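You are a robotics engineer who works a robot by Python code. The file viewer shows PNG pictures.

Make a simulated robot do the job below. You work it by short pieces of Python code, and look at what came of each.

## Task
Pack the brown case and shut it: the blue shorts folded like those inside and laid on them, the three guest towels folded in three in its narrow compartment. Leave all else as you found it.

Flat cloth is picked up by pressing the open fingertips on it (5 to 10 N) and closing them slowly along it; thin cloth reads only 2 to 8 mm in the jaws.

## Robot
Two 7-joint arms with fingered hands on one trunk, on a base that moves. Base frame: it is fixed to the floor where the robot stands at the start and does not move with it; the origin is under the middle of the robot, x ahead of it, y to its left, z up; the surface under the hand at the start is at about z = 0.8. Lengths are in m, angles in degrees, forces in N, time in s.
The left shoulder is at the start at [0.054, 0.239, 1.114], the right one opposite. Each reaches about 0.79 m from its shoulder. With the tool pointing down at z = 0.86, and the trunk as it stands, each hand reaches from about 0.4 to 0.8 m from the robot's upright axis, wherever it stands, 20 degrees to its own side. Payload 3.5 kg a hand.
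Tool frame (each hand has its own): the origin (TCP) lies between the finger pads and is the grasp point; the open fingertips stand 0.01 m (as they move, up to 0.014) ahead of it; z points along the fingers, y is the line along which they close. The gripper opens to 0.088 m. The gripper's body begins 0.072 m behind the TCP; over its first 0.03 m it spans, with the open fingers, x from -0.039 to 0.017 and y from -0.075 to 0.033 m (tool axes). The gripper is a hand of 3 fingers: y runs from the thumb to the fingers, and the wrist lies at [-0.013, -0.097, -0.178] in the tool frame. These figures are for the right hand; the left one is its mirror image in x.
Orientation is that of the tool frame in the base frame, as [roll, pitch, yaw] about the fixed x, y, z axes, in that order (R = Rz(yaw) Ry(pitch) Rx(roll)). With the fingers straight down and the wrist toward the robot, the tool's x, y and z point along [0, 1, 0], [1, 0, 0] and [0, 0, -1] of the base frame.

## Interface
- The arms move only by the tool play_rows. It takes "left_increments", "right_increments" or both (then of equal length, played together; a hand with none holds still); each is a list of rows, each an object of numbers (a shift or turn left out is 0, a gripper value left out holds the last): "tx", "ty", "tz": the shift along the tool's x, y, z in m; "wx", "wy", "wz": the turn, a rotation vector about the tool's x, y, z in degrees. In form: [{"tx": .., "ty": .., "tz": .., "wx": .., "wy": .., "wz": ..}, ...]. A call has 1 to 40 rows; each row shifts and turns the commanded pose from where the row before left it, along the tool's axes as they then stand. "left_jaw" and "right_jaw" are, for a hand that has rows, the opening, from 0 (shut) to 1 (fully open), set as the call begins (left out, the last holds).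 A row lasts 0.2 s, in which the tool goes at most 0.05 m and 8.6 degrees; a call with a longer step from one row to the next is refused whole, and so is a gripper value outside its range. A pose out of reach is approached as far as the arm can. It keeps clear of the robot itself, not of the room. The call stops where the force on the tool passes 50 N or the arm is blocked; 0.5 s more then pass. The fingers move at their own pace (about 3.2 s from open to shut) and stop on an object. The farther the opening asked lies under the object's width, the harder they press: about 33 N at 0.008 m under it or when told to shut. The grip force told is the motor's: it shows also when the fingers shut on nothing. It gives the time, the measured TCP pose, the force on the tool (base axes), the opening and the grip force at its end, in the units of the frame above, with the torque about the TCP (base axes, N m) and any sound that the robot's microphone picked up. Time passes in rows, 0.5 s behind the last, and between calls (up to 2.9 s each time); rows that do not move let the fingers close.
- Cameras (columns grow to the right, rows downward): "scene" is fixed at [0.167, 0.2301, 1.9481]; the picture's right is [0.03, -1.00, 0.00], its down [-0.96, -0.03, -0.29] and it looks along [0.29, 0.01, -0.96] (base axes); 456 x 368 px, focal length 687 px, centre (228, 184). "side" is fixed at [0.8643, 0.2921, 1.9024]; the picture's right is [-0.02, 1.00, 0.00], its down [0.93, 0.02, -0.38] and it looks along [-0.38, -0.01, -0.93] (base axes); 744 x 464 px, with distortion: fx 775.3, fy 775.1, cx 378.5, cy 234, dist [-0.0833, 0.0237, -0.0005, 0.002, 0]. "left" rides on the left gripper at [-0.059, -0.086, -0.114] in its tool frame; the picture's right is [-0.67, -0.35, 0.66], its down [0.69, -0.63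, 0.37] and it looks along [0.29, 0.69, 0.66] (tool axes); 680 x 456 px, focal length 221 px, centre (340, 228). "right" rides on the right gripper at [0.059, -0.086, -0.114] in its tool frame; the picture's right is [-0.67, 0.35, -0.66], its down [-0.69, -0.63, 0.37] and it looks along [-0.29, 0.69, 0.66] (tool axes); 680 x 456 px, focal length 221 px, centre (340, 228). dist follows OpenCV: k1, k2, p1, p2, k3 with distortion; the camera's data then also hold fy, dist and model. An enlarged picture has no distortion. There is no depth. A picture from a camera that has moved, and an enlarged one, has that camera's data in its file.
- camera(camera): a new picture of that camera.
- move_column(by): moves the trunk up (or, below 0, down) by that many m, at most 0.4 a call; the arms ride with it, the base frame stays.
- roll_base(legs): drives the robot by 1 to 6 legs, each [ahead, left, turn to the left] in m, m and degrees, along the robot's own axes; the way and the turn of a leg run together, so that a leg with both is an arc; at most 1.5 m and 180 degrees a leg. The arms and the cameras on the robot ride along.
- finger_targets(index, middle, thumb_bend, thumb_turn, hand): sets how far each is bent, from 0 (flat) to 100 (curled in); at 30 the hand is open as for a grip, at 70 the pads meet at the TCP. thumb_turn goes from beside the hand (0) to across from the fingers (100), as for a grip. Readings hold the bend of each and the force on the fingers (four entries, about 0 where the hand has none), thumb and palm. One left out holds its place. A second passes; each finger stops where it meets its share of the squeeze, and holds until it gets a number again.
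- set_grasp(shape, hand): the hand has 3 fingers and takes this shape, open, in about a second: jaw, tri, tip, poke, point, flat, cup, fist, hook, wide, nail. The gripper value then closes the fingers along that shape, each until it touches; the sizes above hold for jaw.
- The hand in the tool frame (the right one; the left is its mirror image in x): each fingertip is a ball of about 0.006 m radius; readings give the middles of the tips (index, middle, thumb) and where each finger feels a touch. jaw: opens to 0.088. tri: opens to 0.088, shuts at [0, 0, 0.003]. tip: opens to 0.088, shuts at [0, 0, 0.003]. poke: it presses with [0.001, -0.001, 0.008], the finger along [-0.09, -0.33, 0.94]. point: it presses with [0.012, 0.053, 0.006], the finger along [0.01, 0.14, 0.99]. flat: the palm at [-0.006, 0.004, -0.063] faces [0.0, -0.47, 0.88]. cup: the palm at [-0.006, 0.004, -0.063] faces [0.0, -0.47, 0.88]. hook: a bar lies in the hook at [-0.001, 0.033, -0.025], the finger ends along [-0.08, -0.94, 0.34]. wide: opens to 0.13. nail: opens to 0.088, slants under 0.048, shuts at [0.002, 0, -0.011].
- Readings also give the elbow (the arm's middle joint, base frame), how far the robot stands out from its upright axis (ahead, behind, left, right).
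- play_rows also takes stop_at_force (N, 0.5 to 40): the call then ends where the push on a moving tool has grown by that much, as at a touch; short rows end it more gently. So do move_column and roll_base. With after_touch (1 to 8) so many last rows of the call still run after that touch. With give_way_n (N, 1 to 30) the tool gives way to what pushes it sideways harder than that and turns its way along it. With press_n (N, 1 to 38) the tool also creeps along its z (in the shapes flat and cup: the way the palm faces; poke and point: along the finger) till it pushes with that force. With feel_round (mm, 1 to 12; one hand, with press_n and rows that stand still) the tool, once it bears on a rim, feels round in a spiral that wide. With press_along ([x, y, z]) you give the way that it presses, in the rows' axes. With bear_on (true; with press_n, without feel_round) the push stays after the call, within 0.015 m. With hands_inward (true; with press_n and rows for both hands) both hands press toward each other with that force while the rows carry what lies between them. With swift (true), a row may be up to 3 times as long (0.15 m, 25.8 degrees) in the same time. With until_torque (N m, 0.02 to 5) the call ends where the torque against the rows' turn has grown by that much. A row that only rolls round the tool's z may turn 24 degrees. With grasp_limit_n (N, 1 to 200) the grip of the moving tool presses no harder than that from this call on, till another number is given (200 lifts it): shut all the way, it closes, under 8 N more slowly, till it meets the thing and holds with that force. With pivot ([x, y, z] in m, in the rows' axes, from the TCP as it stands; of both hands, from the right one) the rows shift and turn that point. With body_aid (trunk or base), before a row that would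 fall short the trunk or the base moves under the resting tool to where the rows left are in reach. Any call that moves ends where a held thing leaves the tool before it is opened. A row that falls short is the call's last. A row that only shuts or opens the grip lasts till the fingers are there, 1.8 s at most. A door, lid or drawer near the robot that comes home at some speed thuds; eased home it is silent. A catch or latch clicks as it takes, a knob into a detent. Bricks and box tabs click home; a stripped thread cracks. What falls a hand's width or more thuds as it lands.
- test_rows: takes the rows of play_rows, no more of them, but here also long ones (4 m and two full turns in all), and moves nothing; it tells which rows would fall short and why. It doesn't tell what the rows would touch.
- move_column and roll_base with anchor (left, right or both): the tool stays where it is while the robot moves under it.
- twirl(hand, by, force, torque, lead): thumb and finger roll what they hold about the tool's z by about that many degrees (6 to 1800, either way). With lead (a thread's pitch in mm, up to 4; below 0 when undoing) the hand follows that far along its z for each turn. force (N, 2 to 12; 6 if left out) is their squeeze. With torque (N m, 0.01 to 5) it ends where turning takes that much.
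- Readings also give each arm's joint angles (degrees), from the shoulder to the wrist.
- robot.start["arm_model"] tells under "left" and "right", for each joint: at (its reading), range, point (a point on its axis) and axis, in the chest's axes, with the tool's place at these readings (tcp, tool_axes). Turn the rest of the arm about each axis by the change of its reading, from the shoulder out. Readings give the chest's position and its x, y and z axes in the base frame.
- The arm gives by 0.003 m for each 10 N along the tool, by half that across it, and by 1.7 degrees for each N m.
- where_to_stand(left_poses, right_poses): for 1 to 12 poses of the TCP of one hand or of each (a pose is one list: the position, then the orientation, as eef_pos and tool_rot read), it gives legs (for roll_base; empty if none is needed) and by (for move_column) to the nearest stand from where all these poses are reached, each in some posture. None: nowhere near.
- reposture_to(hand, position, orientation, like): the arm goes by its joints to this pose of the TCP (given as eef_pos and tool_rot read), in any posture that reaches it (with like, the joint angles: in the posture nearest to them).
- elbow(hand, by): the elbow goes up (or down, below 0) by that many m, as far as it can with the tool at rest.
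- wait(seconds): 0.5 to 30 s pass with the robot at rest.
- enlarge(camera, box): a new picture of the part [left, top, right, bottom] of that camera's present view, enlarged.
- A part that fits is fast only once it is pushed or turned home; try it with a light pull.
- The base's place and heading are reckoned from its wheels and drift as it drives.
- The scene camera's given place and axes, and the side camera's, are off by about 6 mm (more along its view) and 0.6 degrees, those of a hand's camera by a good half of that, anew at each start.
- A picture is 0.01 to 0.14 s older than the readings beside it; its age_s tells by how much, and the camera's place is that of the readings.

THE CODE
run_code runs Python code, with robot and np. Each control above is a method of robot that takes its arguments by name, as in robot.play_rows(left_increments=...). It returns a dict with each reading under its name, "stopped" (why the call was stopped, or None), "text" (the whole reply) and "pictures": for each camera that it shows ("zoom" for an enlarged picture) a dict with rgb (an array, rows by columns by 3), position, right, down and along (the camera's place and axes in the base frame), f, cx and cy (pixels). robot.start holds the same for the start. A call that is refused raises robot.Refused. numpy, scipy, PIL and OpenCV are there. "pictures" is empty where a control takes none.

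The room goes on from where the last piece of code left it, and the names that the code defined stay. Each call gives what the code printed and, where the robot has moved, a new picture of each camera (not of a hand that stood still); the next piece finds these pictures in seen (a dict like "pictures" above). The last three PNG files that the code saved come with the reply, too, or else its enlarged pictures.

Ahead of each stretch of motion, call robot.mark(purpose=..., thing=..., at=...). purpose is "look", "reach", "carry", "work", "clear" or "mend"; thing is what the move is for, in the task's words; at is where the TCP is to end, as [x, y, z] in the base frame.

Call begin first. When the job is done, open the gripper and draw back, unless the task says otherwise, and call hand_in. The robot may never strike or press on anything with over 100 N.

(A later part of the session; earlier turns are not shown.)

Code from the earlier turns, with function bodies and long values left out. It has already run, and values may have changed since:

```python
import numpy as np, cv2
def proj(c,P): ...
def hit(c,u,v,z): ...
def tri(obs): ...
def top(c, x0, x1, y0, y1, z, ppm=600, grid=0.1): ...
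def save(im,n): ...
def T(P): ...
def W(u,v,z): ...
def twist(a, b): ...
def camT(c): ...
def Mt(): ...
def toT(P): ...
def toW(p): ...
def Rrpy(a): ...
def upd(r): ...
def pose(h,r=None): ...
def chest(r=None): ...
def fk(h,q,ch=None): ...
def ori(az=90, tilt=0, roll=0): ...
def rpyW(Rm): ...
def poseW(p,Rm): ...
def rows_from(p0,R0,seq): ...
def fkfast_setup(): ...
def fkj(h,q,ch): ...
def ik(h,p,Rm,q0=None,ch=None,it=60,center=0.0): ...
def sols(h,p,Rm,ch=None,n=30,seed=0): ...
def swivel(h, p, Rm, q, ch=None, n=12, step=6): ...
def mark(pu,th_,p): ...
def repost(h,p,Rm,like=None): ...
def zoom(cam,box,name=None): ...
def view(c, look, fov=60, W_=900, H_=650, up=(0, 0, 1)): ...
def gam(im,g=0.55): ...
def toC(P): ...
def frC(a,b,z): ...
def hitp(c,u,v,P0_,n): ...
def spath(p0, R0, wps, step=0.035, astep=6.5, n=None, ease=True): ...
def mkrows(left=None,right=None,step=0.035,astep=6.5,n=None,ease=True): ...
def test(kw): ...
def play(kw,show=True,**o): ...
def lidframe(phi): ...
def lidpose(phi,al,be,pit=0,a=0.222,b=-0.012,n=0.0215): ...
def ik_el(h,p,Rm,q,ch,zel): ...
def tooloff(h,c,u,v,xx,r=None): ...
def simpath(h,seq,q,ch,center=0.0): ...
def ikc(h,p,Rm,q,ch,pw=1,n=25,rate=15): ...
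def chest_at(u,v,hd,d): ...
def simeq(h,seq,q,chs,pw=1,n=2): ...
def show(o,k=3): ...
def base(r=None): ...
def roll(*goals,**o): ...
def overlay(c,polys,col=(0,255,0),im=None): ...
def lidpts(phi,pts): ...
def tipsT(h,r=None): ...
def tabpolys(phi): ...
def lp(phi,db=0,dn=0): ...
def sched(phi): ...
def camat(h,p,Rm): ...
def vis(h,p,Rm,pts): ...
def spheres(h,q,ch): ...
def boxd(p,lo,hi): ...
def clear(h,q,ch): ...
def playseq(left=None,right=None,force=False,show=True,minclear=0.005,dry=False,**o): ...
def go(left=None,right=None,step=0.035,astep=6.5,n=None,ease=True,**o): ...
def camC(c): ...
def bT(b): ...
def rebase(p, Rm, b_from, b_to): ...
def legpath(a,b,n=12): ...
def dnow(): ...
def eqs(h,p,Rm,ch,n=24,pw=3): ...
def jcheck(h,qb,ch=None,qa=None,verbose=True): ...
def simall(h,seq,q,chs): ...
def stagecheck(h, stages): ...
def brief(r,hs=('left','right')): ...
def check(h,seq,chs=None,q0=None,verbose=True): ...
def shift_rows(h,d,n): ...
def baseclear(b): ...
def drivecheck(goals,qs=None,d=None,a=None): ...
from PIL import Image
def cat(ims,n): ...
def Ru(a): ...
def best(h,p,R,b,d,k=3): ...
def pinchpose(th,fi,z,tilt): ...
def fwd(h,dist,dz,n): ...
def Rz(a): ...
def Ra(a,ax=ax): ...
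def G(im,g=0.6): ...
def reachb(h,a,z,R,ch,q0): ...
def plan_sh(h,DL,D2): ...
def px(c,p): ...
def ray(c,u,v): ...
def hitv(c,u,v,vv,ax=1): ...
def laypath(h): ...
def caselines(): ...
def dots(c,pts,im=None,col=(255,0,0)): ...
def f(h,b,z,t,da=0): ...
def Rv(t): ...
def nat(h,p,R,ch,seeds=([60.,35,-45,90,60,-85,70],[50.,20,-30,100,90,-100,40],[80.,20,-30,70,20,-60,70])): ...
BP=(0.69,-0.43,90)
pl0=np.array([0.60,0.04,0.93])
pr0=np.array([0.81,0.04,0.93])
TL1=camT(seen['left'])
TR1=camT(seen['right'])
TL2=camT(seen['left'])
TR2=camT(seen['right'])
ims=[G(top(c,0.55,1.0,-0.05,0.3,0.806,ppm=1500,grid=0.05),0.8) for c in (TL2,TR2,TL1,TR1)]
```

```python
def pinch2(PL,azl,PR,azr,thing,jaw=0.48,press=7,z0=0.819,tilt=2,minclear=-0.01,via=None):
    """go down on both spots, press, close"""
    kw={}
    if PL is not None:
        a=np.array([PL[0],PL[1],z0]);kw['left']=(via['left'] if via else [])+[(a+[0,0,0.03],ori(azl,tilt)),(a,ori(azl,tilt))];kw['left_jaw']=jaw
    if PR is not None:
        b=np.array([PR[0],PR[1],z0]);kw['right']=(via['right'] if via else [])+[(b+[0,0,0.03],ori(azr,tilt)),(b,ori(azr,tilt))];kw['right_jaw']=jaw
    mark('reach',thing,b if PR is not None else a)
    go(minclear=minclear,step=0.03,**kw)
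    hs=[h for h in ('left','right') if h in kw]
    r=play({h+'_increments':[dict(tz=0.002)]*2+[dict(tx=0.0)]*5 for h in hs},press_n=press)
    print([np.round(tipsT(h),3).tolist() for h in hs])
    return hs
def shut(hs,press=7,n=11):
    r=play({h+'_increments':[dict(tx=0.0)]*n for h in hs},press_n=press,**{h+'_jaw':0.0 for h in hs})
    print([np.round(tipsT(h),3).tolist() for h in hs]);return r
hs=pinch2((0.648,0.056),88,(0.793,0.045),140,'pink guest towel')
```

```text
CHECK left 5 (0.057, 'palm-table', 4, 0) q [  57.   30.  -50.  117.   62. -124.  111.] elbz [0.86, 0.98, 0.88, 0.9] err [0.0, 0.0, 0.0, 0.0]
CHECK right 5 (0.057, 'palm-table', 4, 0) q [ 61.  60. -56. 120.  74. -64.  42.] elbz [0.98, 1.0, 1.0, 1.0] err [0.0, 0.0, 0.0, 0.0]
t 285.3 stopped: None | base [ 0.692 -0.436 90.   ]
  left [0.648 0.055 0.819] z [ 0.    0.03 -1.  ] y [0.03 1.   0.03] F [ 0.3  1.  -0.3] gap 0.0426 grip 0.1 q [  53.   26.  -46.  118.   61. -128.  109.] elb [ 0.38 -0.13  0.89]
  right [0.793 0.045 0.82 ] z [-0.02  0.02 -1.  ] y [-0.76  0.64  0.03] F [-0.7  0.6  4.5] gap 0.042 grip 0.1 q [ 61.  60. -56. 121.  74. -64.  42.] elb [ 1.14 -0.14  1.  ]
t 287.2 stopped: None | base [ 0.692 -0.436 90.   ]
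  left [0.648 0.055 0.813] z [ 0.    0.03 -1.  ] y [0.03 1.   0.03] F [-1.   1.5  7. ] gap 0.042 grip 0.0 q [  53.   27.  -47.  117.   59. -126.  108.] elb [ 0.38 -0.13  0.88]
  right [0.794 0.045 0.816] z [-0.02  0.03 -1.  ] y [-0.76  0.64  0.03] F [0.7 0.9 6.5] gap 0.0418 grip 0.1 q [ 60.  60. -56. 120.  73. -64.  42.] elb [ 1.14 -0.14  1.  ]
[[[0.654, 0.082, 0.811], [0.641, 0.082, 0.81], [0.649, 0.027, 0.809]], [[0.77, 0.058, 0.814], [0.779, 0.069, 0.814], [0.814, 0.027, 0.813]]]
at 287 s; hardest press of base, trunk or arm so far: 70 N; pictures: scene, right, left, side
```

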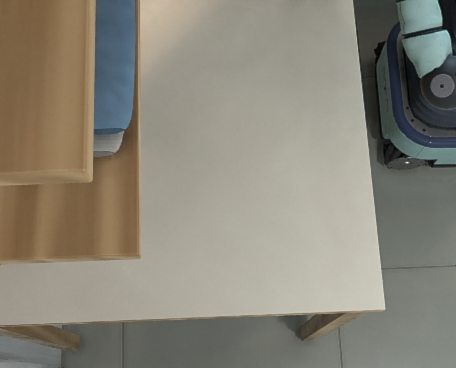

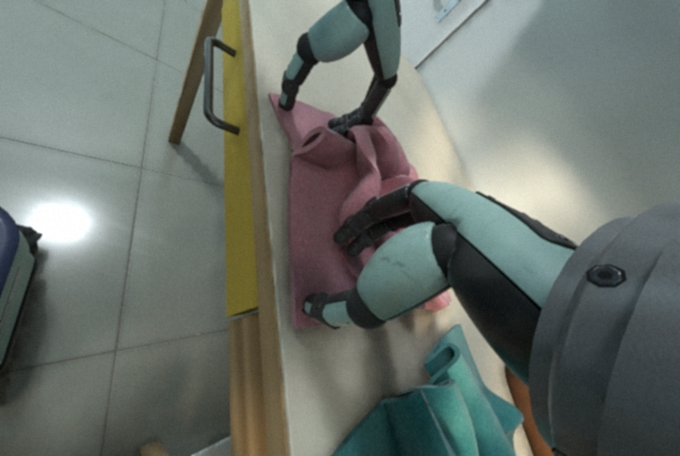

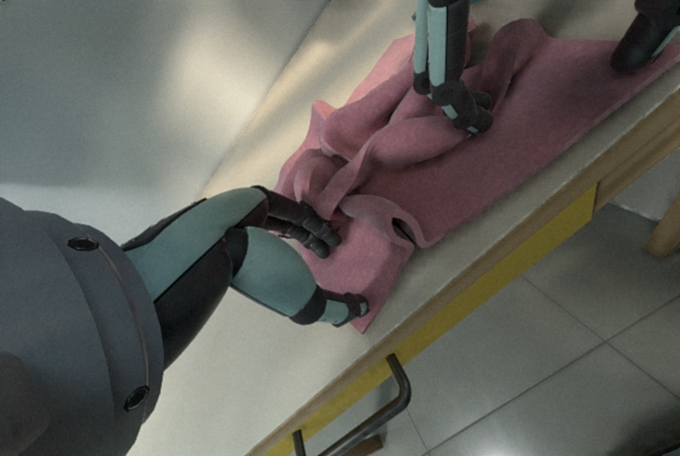

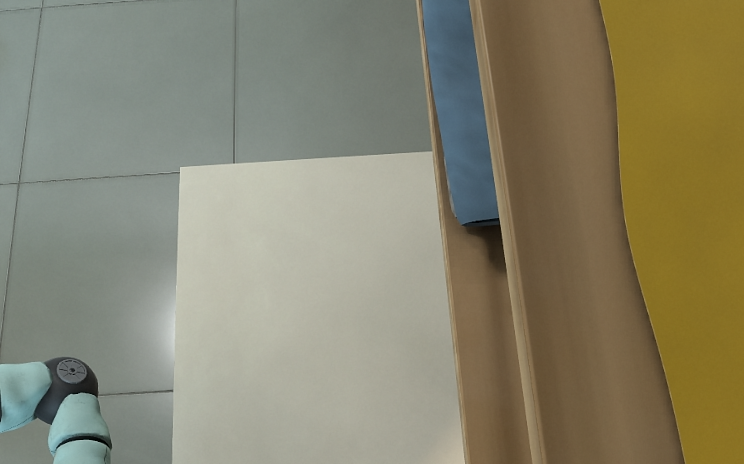

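```python
mark('work','pink guest towel',pose('right')[0])
r=play({'left_increments':[dict(tx=0.0)]*4,'right_increments':[dict(tz=0.001)]*2+[dict(tx=0.0)]*2},press_n=10)
r=shut(hs,10)
zr=zoom('right',[230,60,450,350],'zr.png');zl=zoom('left',[250,20,680,350],'zl.png')
cat([zl['rgb'],zr['rgb']],'t.png')
```

```text
t 288.5 stopped: None | base [ 0.692 -0.436 90.   ]
  left [0.648 0.055 0.812] z [ 0.    0.03 -1.  ] y [0.03 1.   0.03] F [-2.1  0.7  9.5] gap 0.042 grip 0.0 q [  53.   27.  -47.  117.   59. -125.  108.] elb [ 0.38 -0.13  0.88]
  right [0.793 0.045 0.815] z [-0.02  0.03 -1.  ] y [-0.76  0.65  0.04] F [2.5 0.8 9.5] gap 0.042 grip 0.1 q [ 60.  60. -56. 120.  73. -64.  42.] elb [ 1.14 -0.14  1.  ]
t 292.1 stopped: stopped in row 3 (right hand): the held thing left the tool; the commanded pose is now the measured one | base [ 0.692 -0.436 90.   ]
  left [0.648 0.056 0.813] z [ 0.    0.03 -1.  ] y [0.03 1.   0.03] F [0.  0.5 2. ] gap 0.0 grip 24.7 q [  53.   27.  -46.  117.   59. -126.  108.] elb [ 0.38 -0.13  0.88]
  right [0.792 0.046 0.814] z [-0.03  0.03 -1.  ] y [-0.77  0.64  0.04] F [-2.5  1.5  4.4] gap 0.0013 grip 24.6 q [ 60.  60. -56. 120.  73. -64.  42.] elb [ 1.14 -0.14  1.  ]
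  > stopped in row 3 (right hand): the held thing left the tool; the commanded pose is now the measured one
[[[0.652, 0.054, 0.813], [0.639, 0.054, 0.811], [0.649, 0.04, 0.81]], [[0.792, 0.04, 0.812], [0.783, 0.065, 0.812], [0.786, 0.056, 0.817]]]
at 292 s; hardest press of base, trunk or arm so far: 70 N; pictures: scene, right, left, side, zr.png, zl.png, t.png
```

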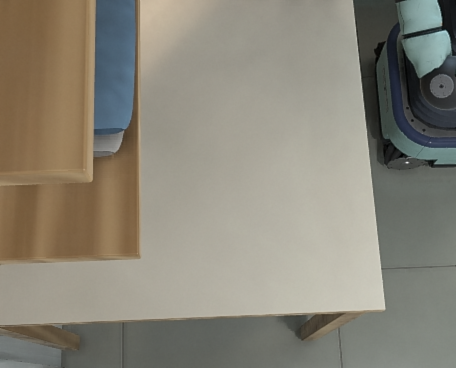

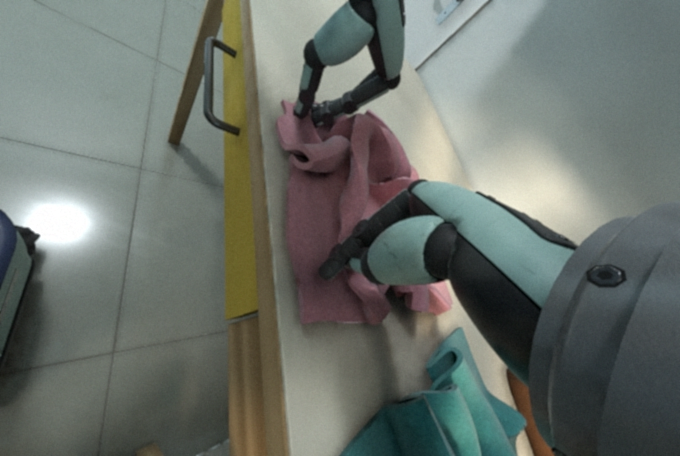

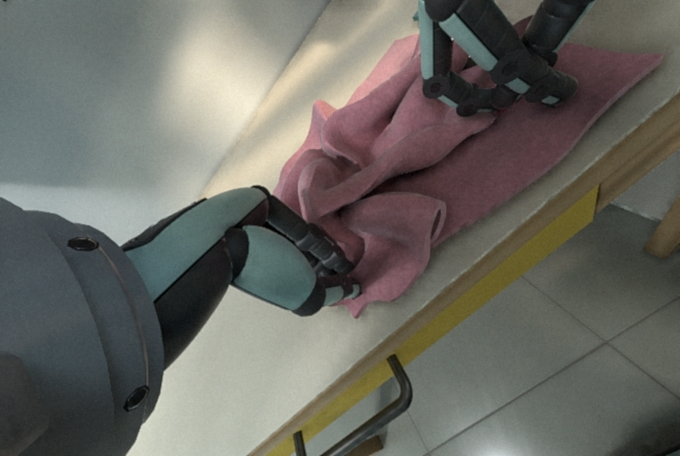

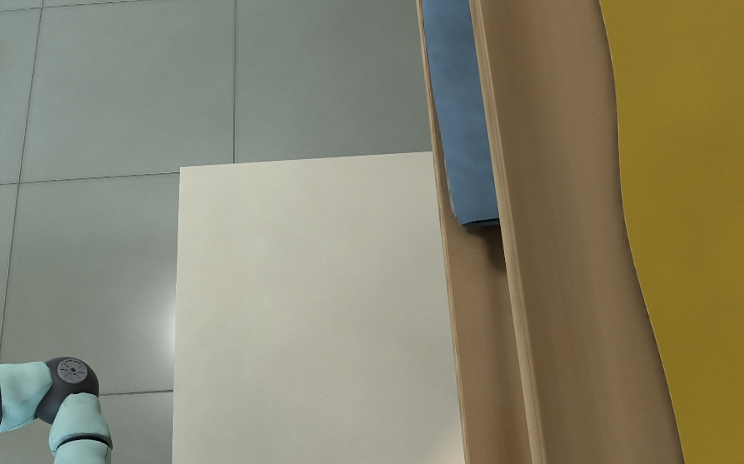

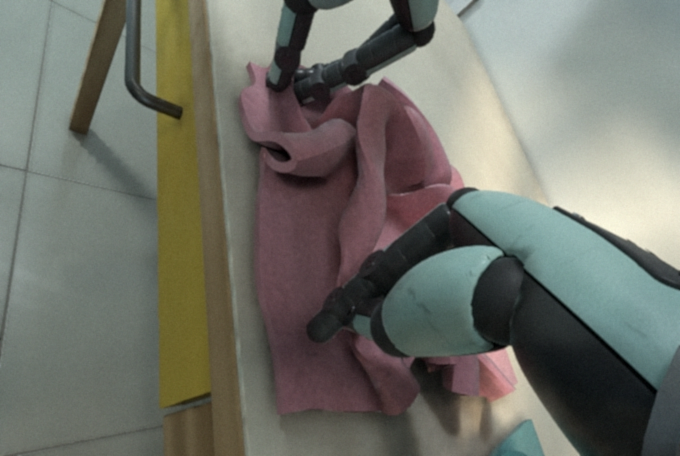

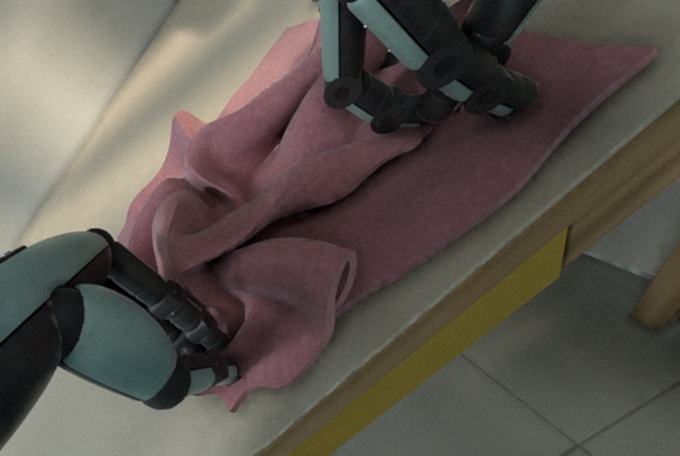

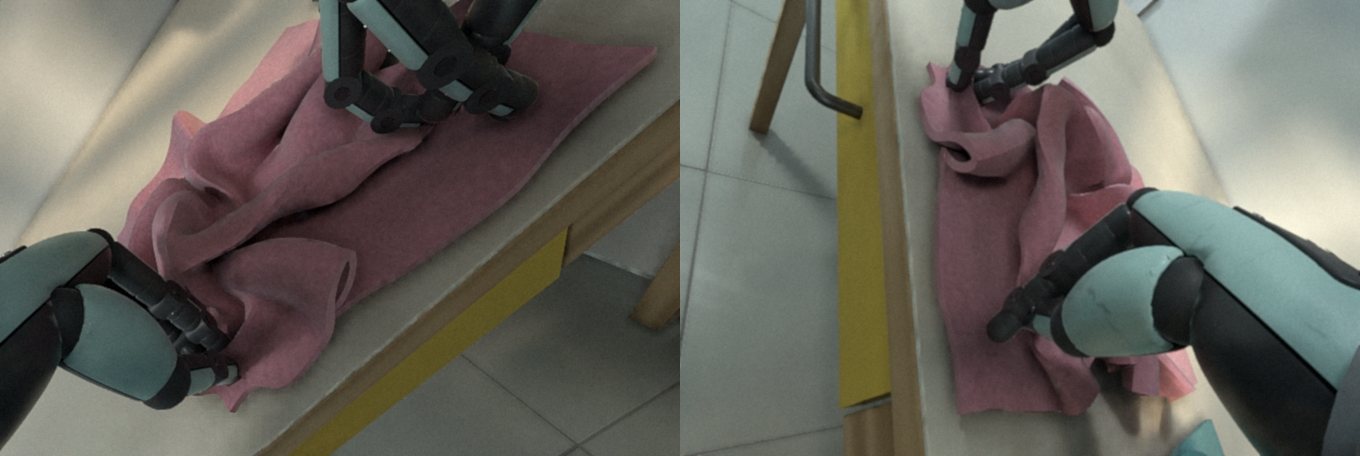

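```python
zr=zoom('right',[265,80,385,180],'zr.png');zl=zoom('left',[290,220,420,330],'zl.png')
cat([G(zl['rgb'],0.7),G(zr['rgb'],0.7)],'t.png')
cl=camT(seen['left']);cr=camT(seen['right'])
cat([G(top(c,0.58,0.9,-0.02,0.16,0.805,ppm=2100,grid=0.05),0.8) for c in (cl,cr)],'c.png')
print(r['left_finger forces'],r['left_touch'],r['right_finger forces'],r['right_touch'],r['left_bend'],r['right_bend'])
```

```text
Traceback (most recent call last):
  File "code160", line 5, in <module>
    print(r['left_finger forces'],r['left_touch'],r['right_finger forces'],r['right_touch'],r['left_bend'],r['right_bend'])
                                  ~^^^^^^^^^^^^^^
KeyError: 'left_touch'
at 292 s; hardest press of base, trunk or arm so far: 70 N; pictures: zl.png, t.png, c.png
```

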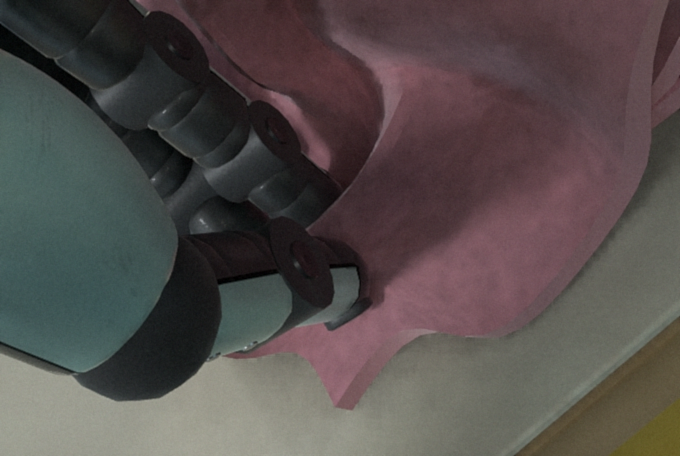

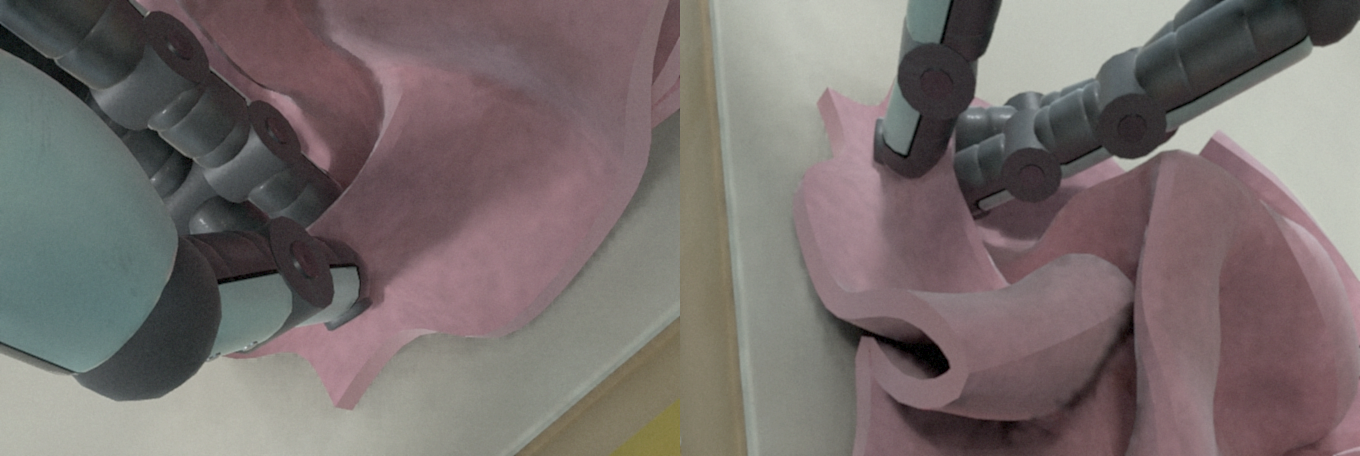

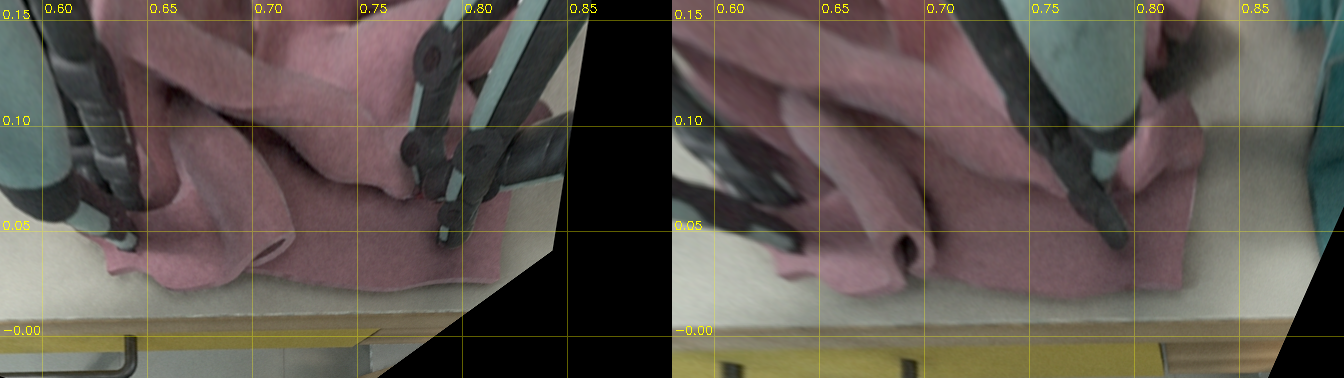

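```python
p,R=pose('right')
mark('mend','pink guest towel',(0.787,0.037,0.819))
r=go(right=[(p+[0,0,0.008],R),(p+[0,-0.003,0.02],ori(150,2)),((0.787,0.037,0.83),ori(172,3))],right_jaw=0.5,n=7)
r=go(right=[((0.787,0.037,0.817),ori(172,3))],n=2)
r=play({'right_increments':[dict(tz=0.002)]*2+[dict(tx=0.0)]*5},press_n=9)
print(tipsT('right'),{k:v for k,v in r.items() if 'touch' in k or 'finger forces' in k})
```

```text
CHECK right 7 (0.064, 'palm-table', 0, 0) q [ 64.  59. -55. 110. 108. -63.  -9.] elbz [0.98, 0.99, 1.01, 1.01] err [0.0, 0.0, 0.0, 0.0]
t 294.9 stopped: None | base [ 0.692 -0.436 90.   ]
  right [0.788 0.037 0.829] z [-0.05  0.   -1.  ] y [-0.99  0.14  0.05] F [1.  0.7 1.6] gap 0.0422 grip 0.1 q [ 64.  59. -55. 110. 108. -63.  -9.] elb [ 1.13 -0.13  1.01]
CHECK right 2 (0.055, 'palm-table', 1, 3) q [ 62.  58. -55. 109. 106. -62. -10.] elbz [0.97, 0.99, 1.0, 1.0] err [0.0, 0.0, 0.0, 0.0]
t 295.7 stopped: None | base [ 0.692 -0.436 90.   ]
  right [0.787 0.037 0.816] z [-0.06  0.   -1.  ] y [-0.99  0.14  0.06] F [0.5 0.5 1.6] gap 0.0422 grip 0.0 q [ 62.  59. -55. 110. 107. -62. -11.] elb [ 1.13 -0.13  1.  ]
t 297.3 stopped: None | base [ 0.692 -0.436 90.   ]
  right [0.787 0.037 0.813] z [-0.05  0.01 -1.  ] y [-0.99  0.14  0.05] F [0.7 0.9 9.6] gap 0.0441 grip 0.0 q [ 62.  58. -56. 109. 106. -62. -11.] elb [ 1.13 -0.13  1.  ]
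[array([0.758, 0.036, 0.811]), array([0.761, 0.05 , 0.812]), array([0.815, 0.033, 0.809])] {'left_finger forces': [0.0, 0.0, 0.0, 0.0, 0.0, 0.0], 'right_finger forces': [0.1, 0.1, 0.0, 0.0, 0.0, 0.0]}
at 297 s; hardest press of base, trunk or arm so far: 70 N; pictures: scene, right, side
```

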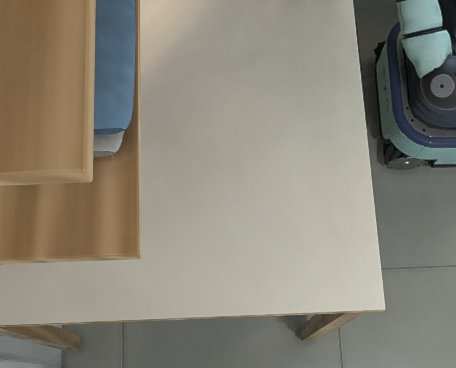

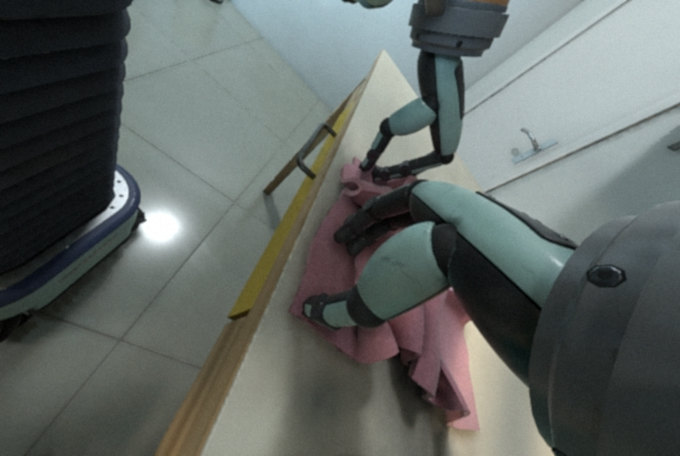

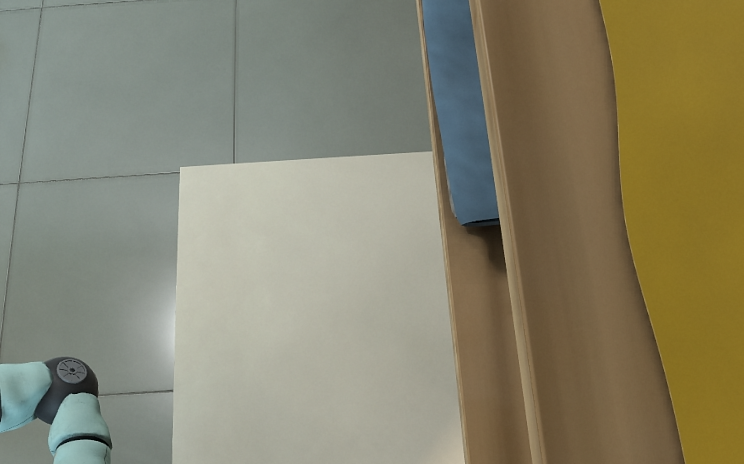

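```python
mark('work','pink guest towel',pose('right')[0])
r=shut(['right'],9,n=9)
zr=zoom('right',[260,220,420,340],'zr.png');zl=zoom('left',[500,0,680,130],'zl.png')
cat([G(zl['rgb'],0.7),G(zr['rgb'],0.7)],'t.png')
```

```text
t 301.3 stopped: None | base [ 0.692 -0.436 90.   ]
  right [0.786 0.037 0.811] z [-0.06  0.01 -1.  ] y [-0.99  0.14  0.06] F [-0.9 -2.   8.7] gap 0.0 grip 25.1 q [ 62.  58. -56. 109. 106. -61. -11.] elb [ 1.13 -0.13  1.  ]
[[[0.793, 0.032, 0.81], [0.792, 0.044, 0.809], [0.792, 0.037, 0.812]]]
at 301 s; hardest press of base, trunk or arm so far: 70 N; pictures: scene, right, side, zr.png, zl.png, t.png
```

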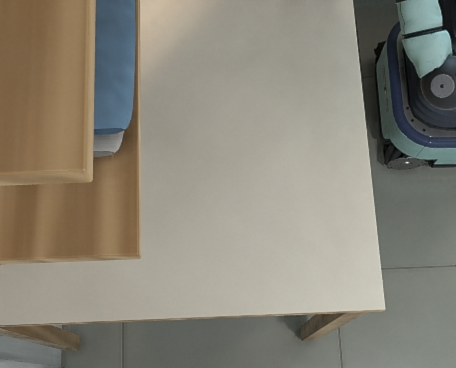

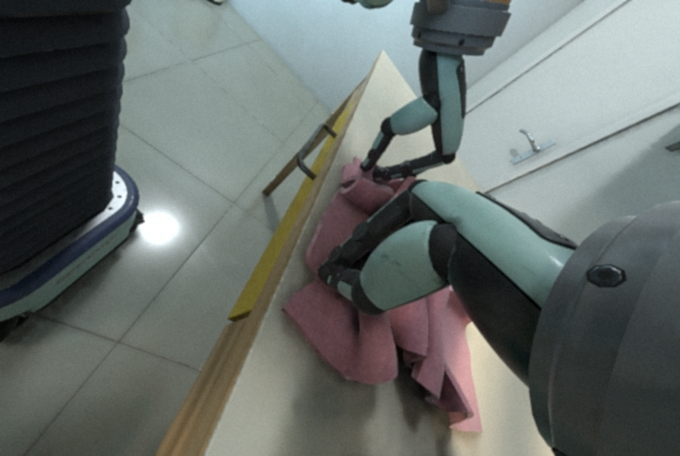

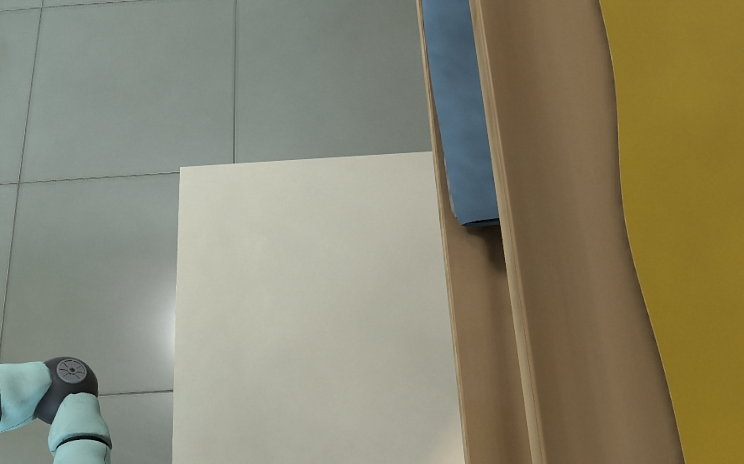

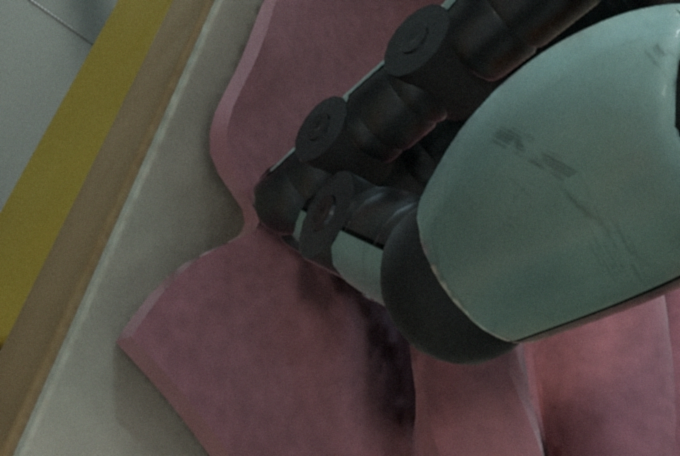

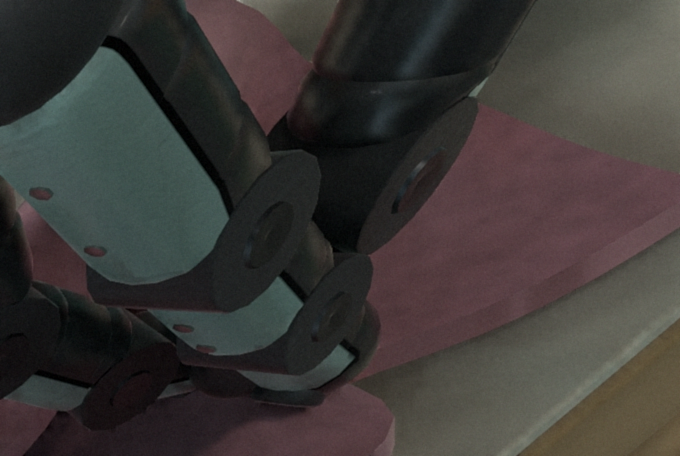

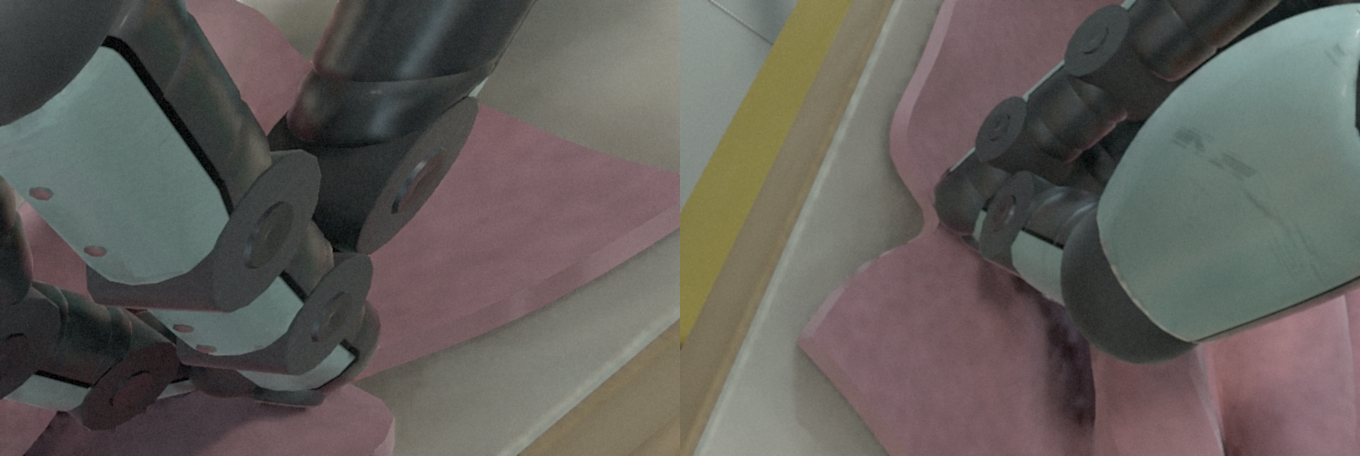

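```python
print(hit(zr,121,343,0.804),hit(zr,250,222,0.804))
pl,Rl=pose('left');pr,Rr_=pose('right')
mark('carry','pink guest towel',pr+[0,0,0.04])
r=go(left=[(pl+[0,0,0.04],Rl)],right=[(pr+[0,0,0.04],Rr_)],n=3,minclear=-0.01)
```

```text
[0.825 0.017 0.804] [0.796 0.031 0.804]
CHECK left 3 (0.059, 'elbow-table', 2, 2) q [  57.   26.  -43.  119.   68. -134.  112.] elbz [0.82, 0.95, 0.9, 0.9] err [0.0, 0.0, 0.0, 0.0]
CHECK right 3 (0.062, 'palm-table', 0, 0) q [ 66.  60. -54. 111. 110. -65.  -7.] elbz [0.99, 1.0, 1.02, 1.02] err [0.0, 0.0, 0.0, 0.0]
t 302.2 stopped: stopped in row 3 (right hand): the held thing left the tool; the commanded pose is now the measured one | base [ 0.692 -0.436 90.   ]
  left [0.648 0.056 0.849] z [ 0.    0.03 -1.  ] y [0.03 1.   0.03] F [ 1.7  0.9 -0.4] gap 0.0 grip 24.6 q [  55.   25.  -42.  119.   68. -136.  112.] elb [ 0.39 -0.12  0.89]
  right [0.787 0.037 0.845] z [-0.06  0.01 -1.  ] y [-0.99  0.14  0.06] F [-0.3 -0.5  0.3] gap 0.0 grip 25.0 q [ 65.  60. -55. 111. 110. -64.  -8.] elb [ 1.13 -0.13  1.02]
  > stopped in row 3 (right hand): the held thing left the tool; the commanded pose is now the measured one
at 302 s; hardest press of base, trunk or arm so far: 70 N; pictures: scene, right, left, side
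```

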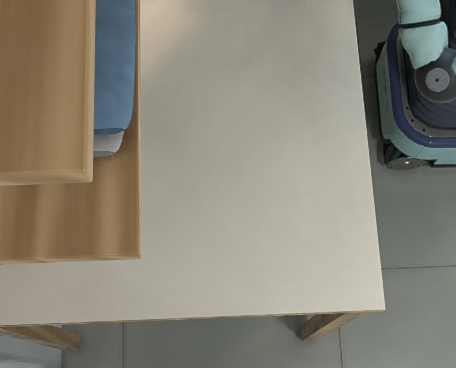

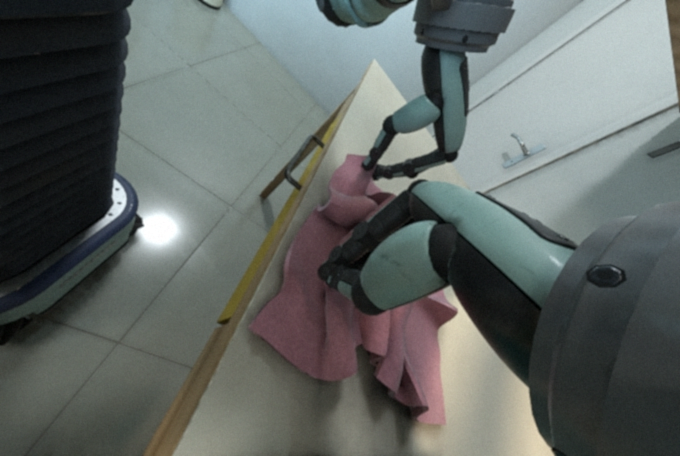

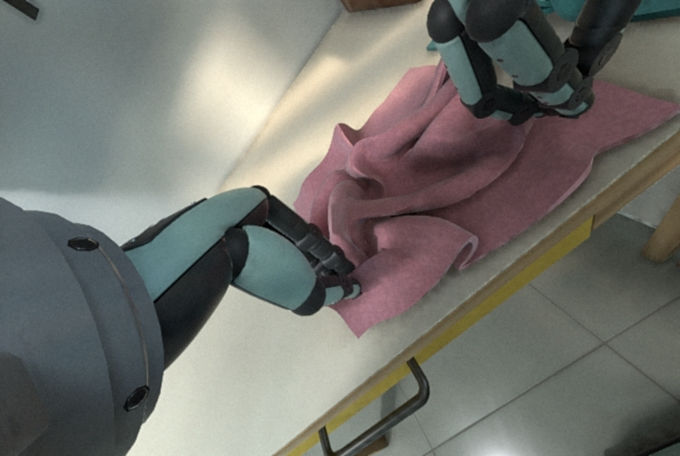

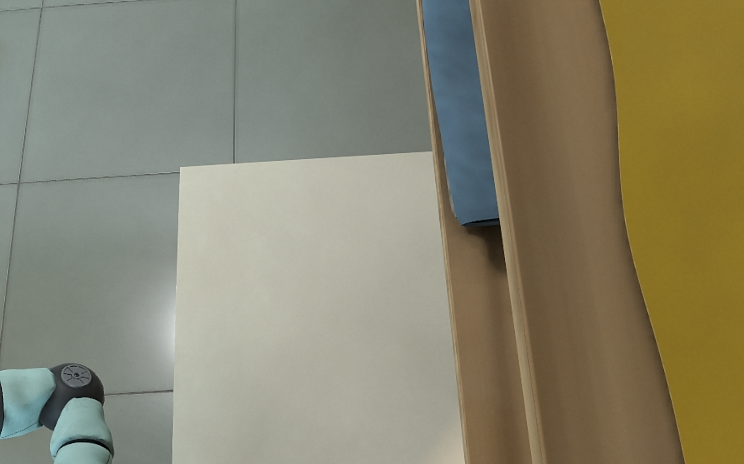

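```python
zr=zoom('right',[200,200,440,420],'zr.png');zl=zoom('left',[480,20,680,220],'zl.png')
cat([G(top(c,0.68,0.9,-0.02,0.14,0.804,ppm=3000,grid=0.05),0.8) for c in (zl,zr)],'c.png')
def fingerpose(F,az,tilt,jaw):
    R=ori(az,tilt);yf=0.0065+0.0435*jaw
    return np.array(F,float)-R@np.array([0,yf,0.003]),R
for F in [(0.797,0.050,0.83),(0.797,0.050,0.811),(0.80,0.010,0.811)]:
    print(fingerpose(F,135,45,1.0)[0])
w=[fingerpose((0.797,0.045,0.86),150,22,0.6),fingerpose((0.797,0.050,0.825),135,45,1),fingerpose((0.797,0.050,0.811),135,45,1),fingerpose((0.80,0.01,0.811),135,45,1),((0.803,-0.004,0.809),ori(135,68))]
o=stagecheck('right',[('rows',w)]);print(o[1])
```

```text
[0.824 0.024 0.797]
[0.824 0.024 0.778]
[ 0.827 -0.017  0.778]
[16] CHECK right 16 (-0.032, 'fore-side', 14, 3) q [  9.  48. -38. 114.  28.  30. -10.] elbz [0.85, 0.86, 0.86, 0.86] err [0.0, 0.0, 0.0, 0.0]
[(array([  5.,  43., -31., 114.,  11.,  26.,   6.]), array([ 1.124, -0.361,  0.846]), np.float64(0.0)), (array([  9.,  48., -38., 114.,  28.,  30., -10.]), array([ 1.142, -0.341,  0.863]), np.float64(0.0)), (array([  9.,  48., -37., 114.,  28.,  30., -10.]), array([ 1.142, -0.341,  0.863]), np.float64(0.0)), (array([  9.,  48., -38., 114.,  28.,  30., -10.]), array([ 1.142, -0.34 ,  0.863]), np.float64(0.0))]
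at 302 s; hardest press of base, trunk or arm so far: 70 N; pictures: zr.png, zl.png, c.png
```

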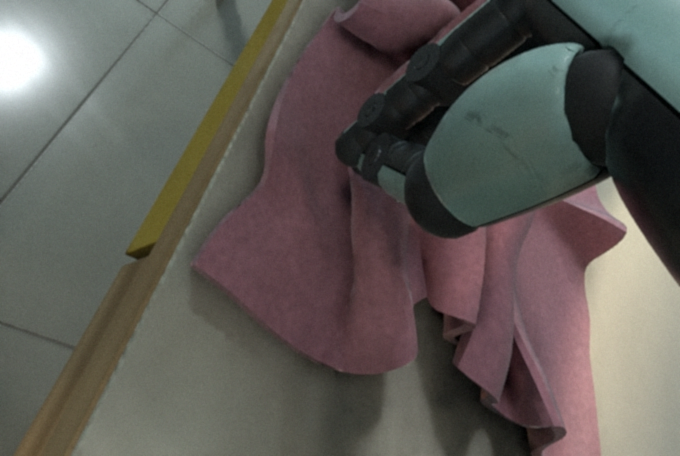

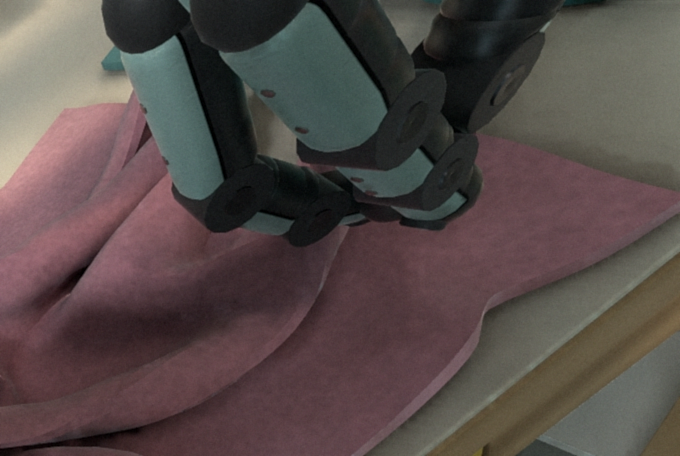

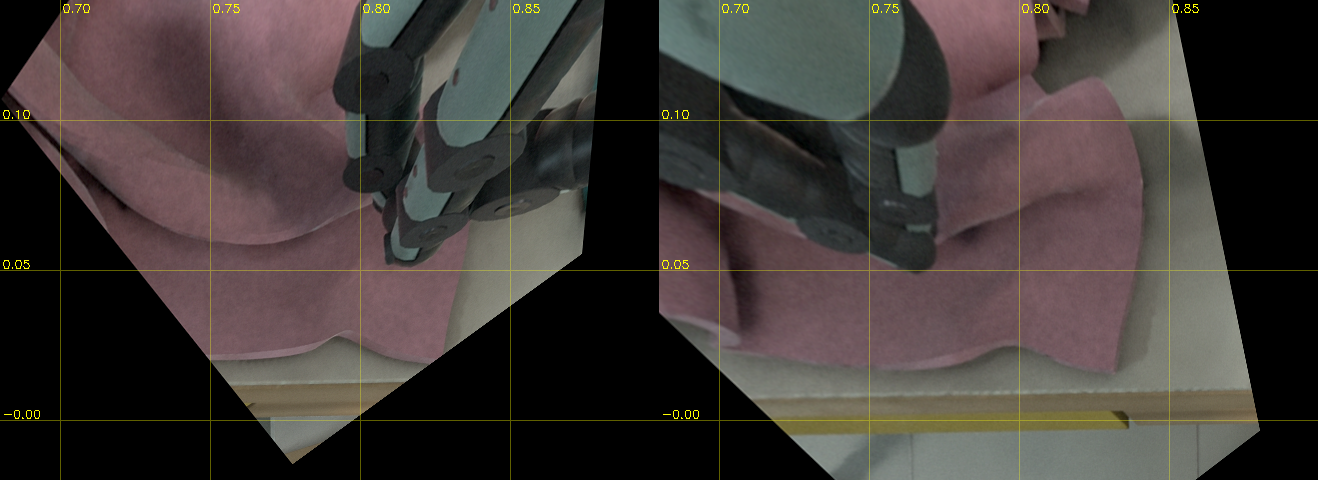

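```python
def edgepose(th,az,sep,tilt,z):
    e=np.array([np.cos(np.radians(az)),np.sin(np.radians(az))]);m=np.array(th)+e*sep/2
    return np.array([m[0],m[1],z]),ori(az,tilt),(sep-0.013)/0.087
P_,R_,J_=edgepose((0.846,0.036),176,0.070,3.5,0.817);print(P_,J_)
mark('mend','pink guest towel',P_)
r=go(right=[(P_+[-0.005,0,0.022],R_)],right_jaw=float(J_),n=8)
r=go(right=[(P_,R_)],n=2)
r=play({'right_increments':[dict(tz=0.002)]*2+[dict(tx=0.0)]*5},press_n=8)
print(tipsT('right'))
zr=zoom('right',[250,200,430,350],'zr.png')
```

```text
[0.811 0.038 0.817] 0.6551724137931036
CHECK right 8 (0.076, 'palm-table', 7, 0) q [ 62.  60. -51. 108. 115. -68. -16.] elbz [0.98, 0.99, 1.01, 1.01] err [0.0, 0.0, 0.0, 0.0]
t 304.3 stopped: None | base [ 0.692 -0.436 90.   ]
  right [0.806 0.038 0.84 ] z [-0.06  0.   -1.  ] y [-1.    0.07  0.06] F [-1.4  0.4  1.6] gap 0.0554 grip 0.0 q [ 63.  62. -53. 109. 116. -66. -17.] elb [ 1.14 -0.14  1.01]
CHECK right 2 (0.054, 'palm-table', 1, 0) q [ 60.  60. -53. 107. 114. -65. -20.] elbz [0.97, 0.98, 1.0, 1.0] err [0.0, 0.0, 0.0, 0.0]
t 305.1 stopped: None | base [ 0.692 -0.436 90.   ]
  right [0.811 0.039 0.816] z [-0.06  0.01 -1.  ] y [-1.    0.07  0.06] F [-0.7 -0.2  3.7] gap 0.0556 grip 0.1 q [ 61.  61. -53. 108. 114. -64. -20.] elb [ 1.14 -0.14  1.  ]
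t 306.9 stopped: None | base [ 0.692 -0.436 90.   ]
  right [0.811 0.039 0.812] z [-0.06  0.01 -1.  ] y [-1.    0.07  0.06] F [-0.1 -1.3  7.8] gap 0.0554 grip 0.0 q [ 60.  61. -53. 108. 113. -64. -20.] elb [ 1.14 -0.14  1.  ]
[array([0.775, 0.036, 0.812]), array([0.777, 0.051, 0.813]), array([0.847, 0.037, 0.808])]
at 307 s; hardest press of base, trunk or arm so far: 70 N; pictures: scene, right, side, zr.png
```

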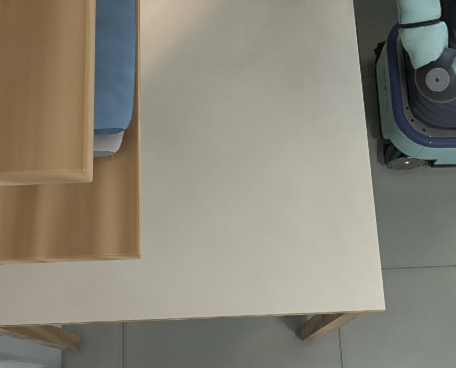

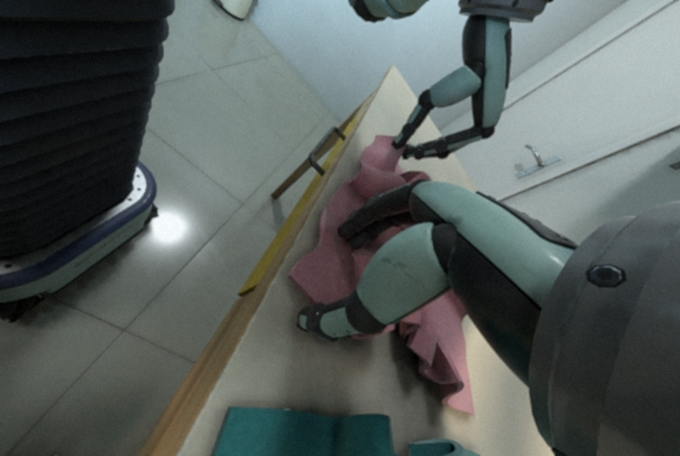

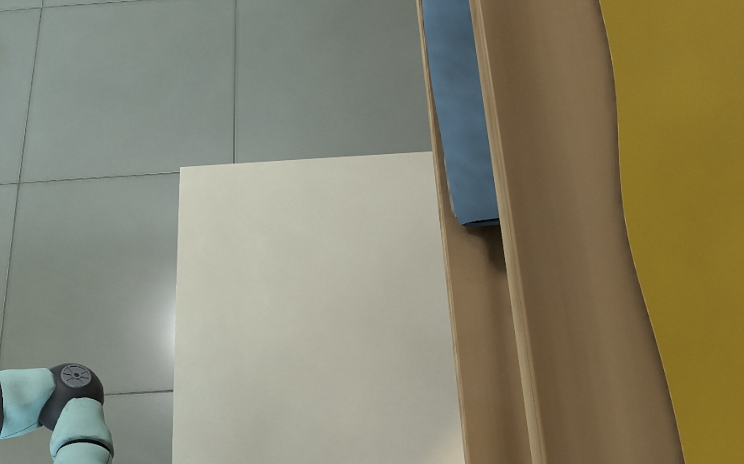

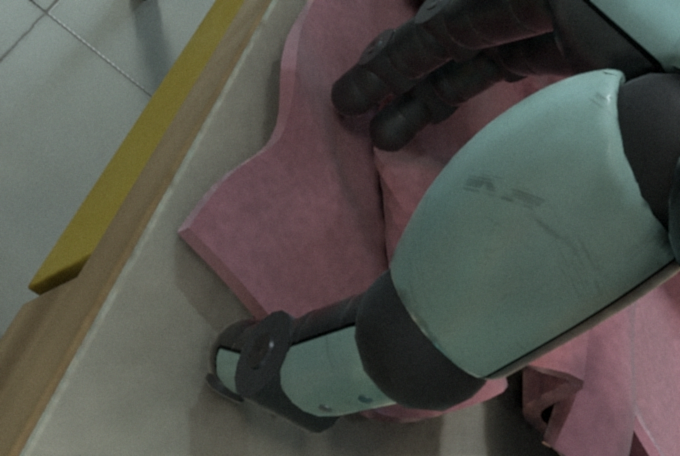

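```python
mark('work','pink guest towel',pose('right')[0]+[-0.025,0,0])
rows=[dict(ty=0.0024,tz=0.0004,wx=-0.3)]*6
r=play({'right_increments':rows},press_n=10,right_jaw=0.3)
print(tipsT('right'))
zr=zoom('right',[250,200,430,350],'zr.png')
```

```text
t 308.6 stopped: None | base [ 0.692 -0.436 90.   ]
  right [0.794 0.04  0.811] z [-0.09  0.01 -1.  ] y [-0.99  0.06  0.09] F [-3.4  0.6  7.5] gap 0.0195 grip 6.2 q [ 60.  58. -53. 107. 112. -63. -21.] elb [ 1.13 -0.14  0.99]
[array([0.785, 0.035, 0.809]), array([0.776, 0.049, 0.812]), array([0.8  , 0.038, 0.811])]
at 309 s; hardest press of base, trunk or arm so far: 70 N; pictures: scene, right, side, zr.png
```

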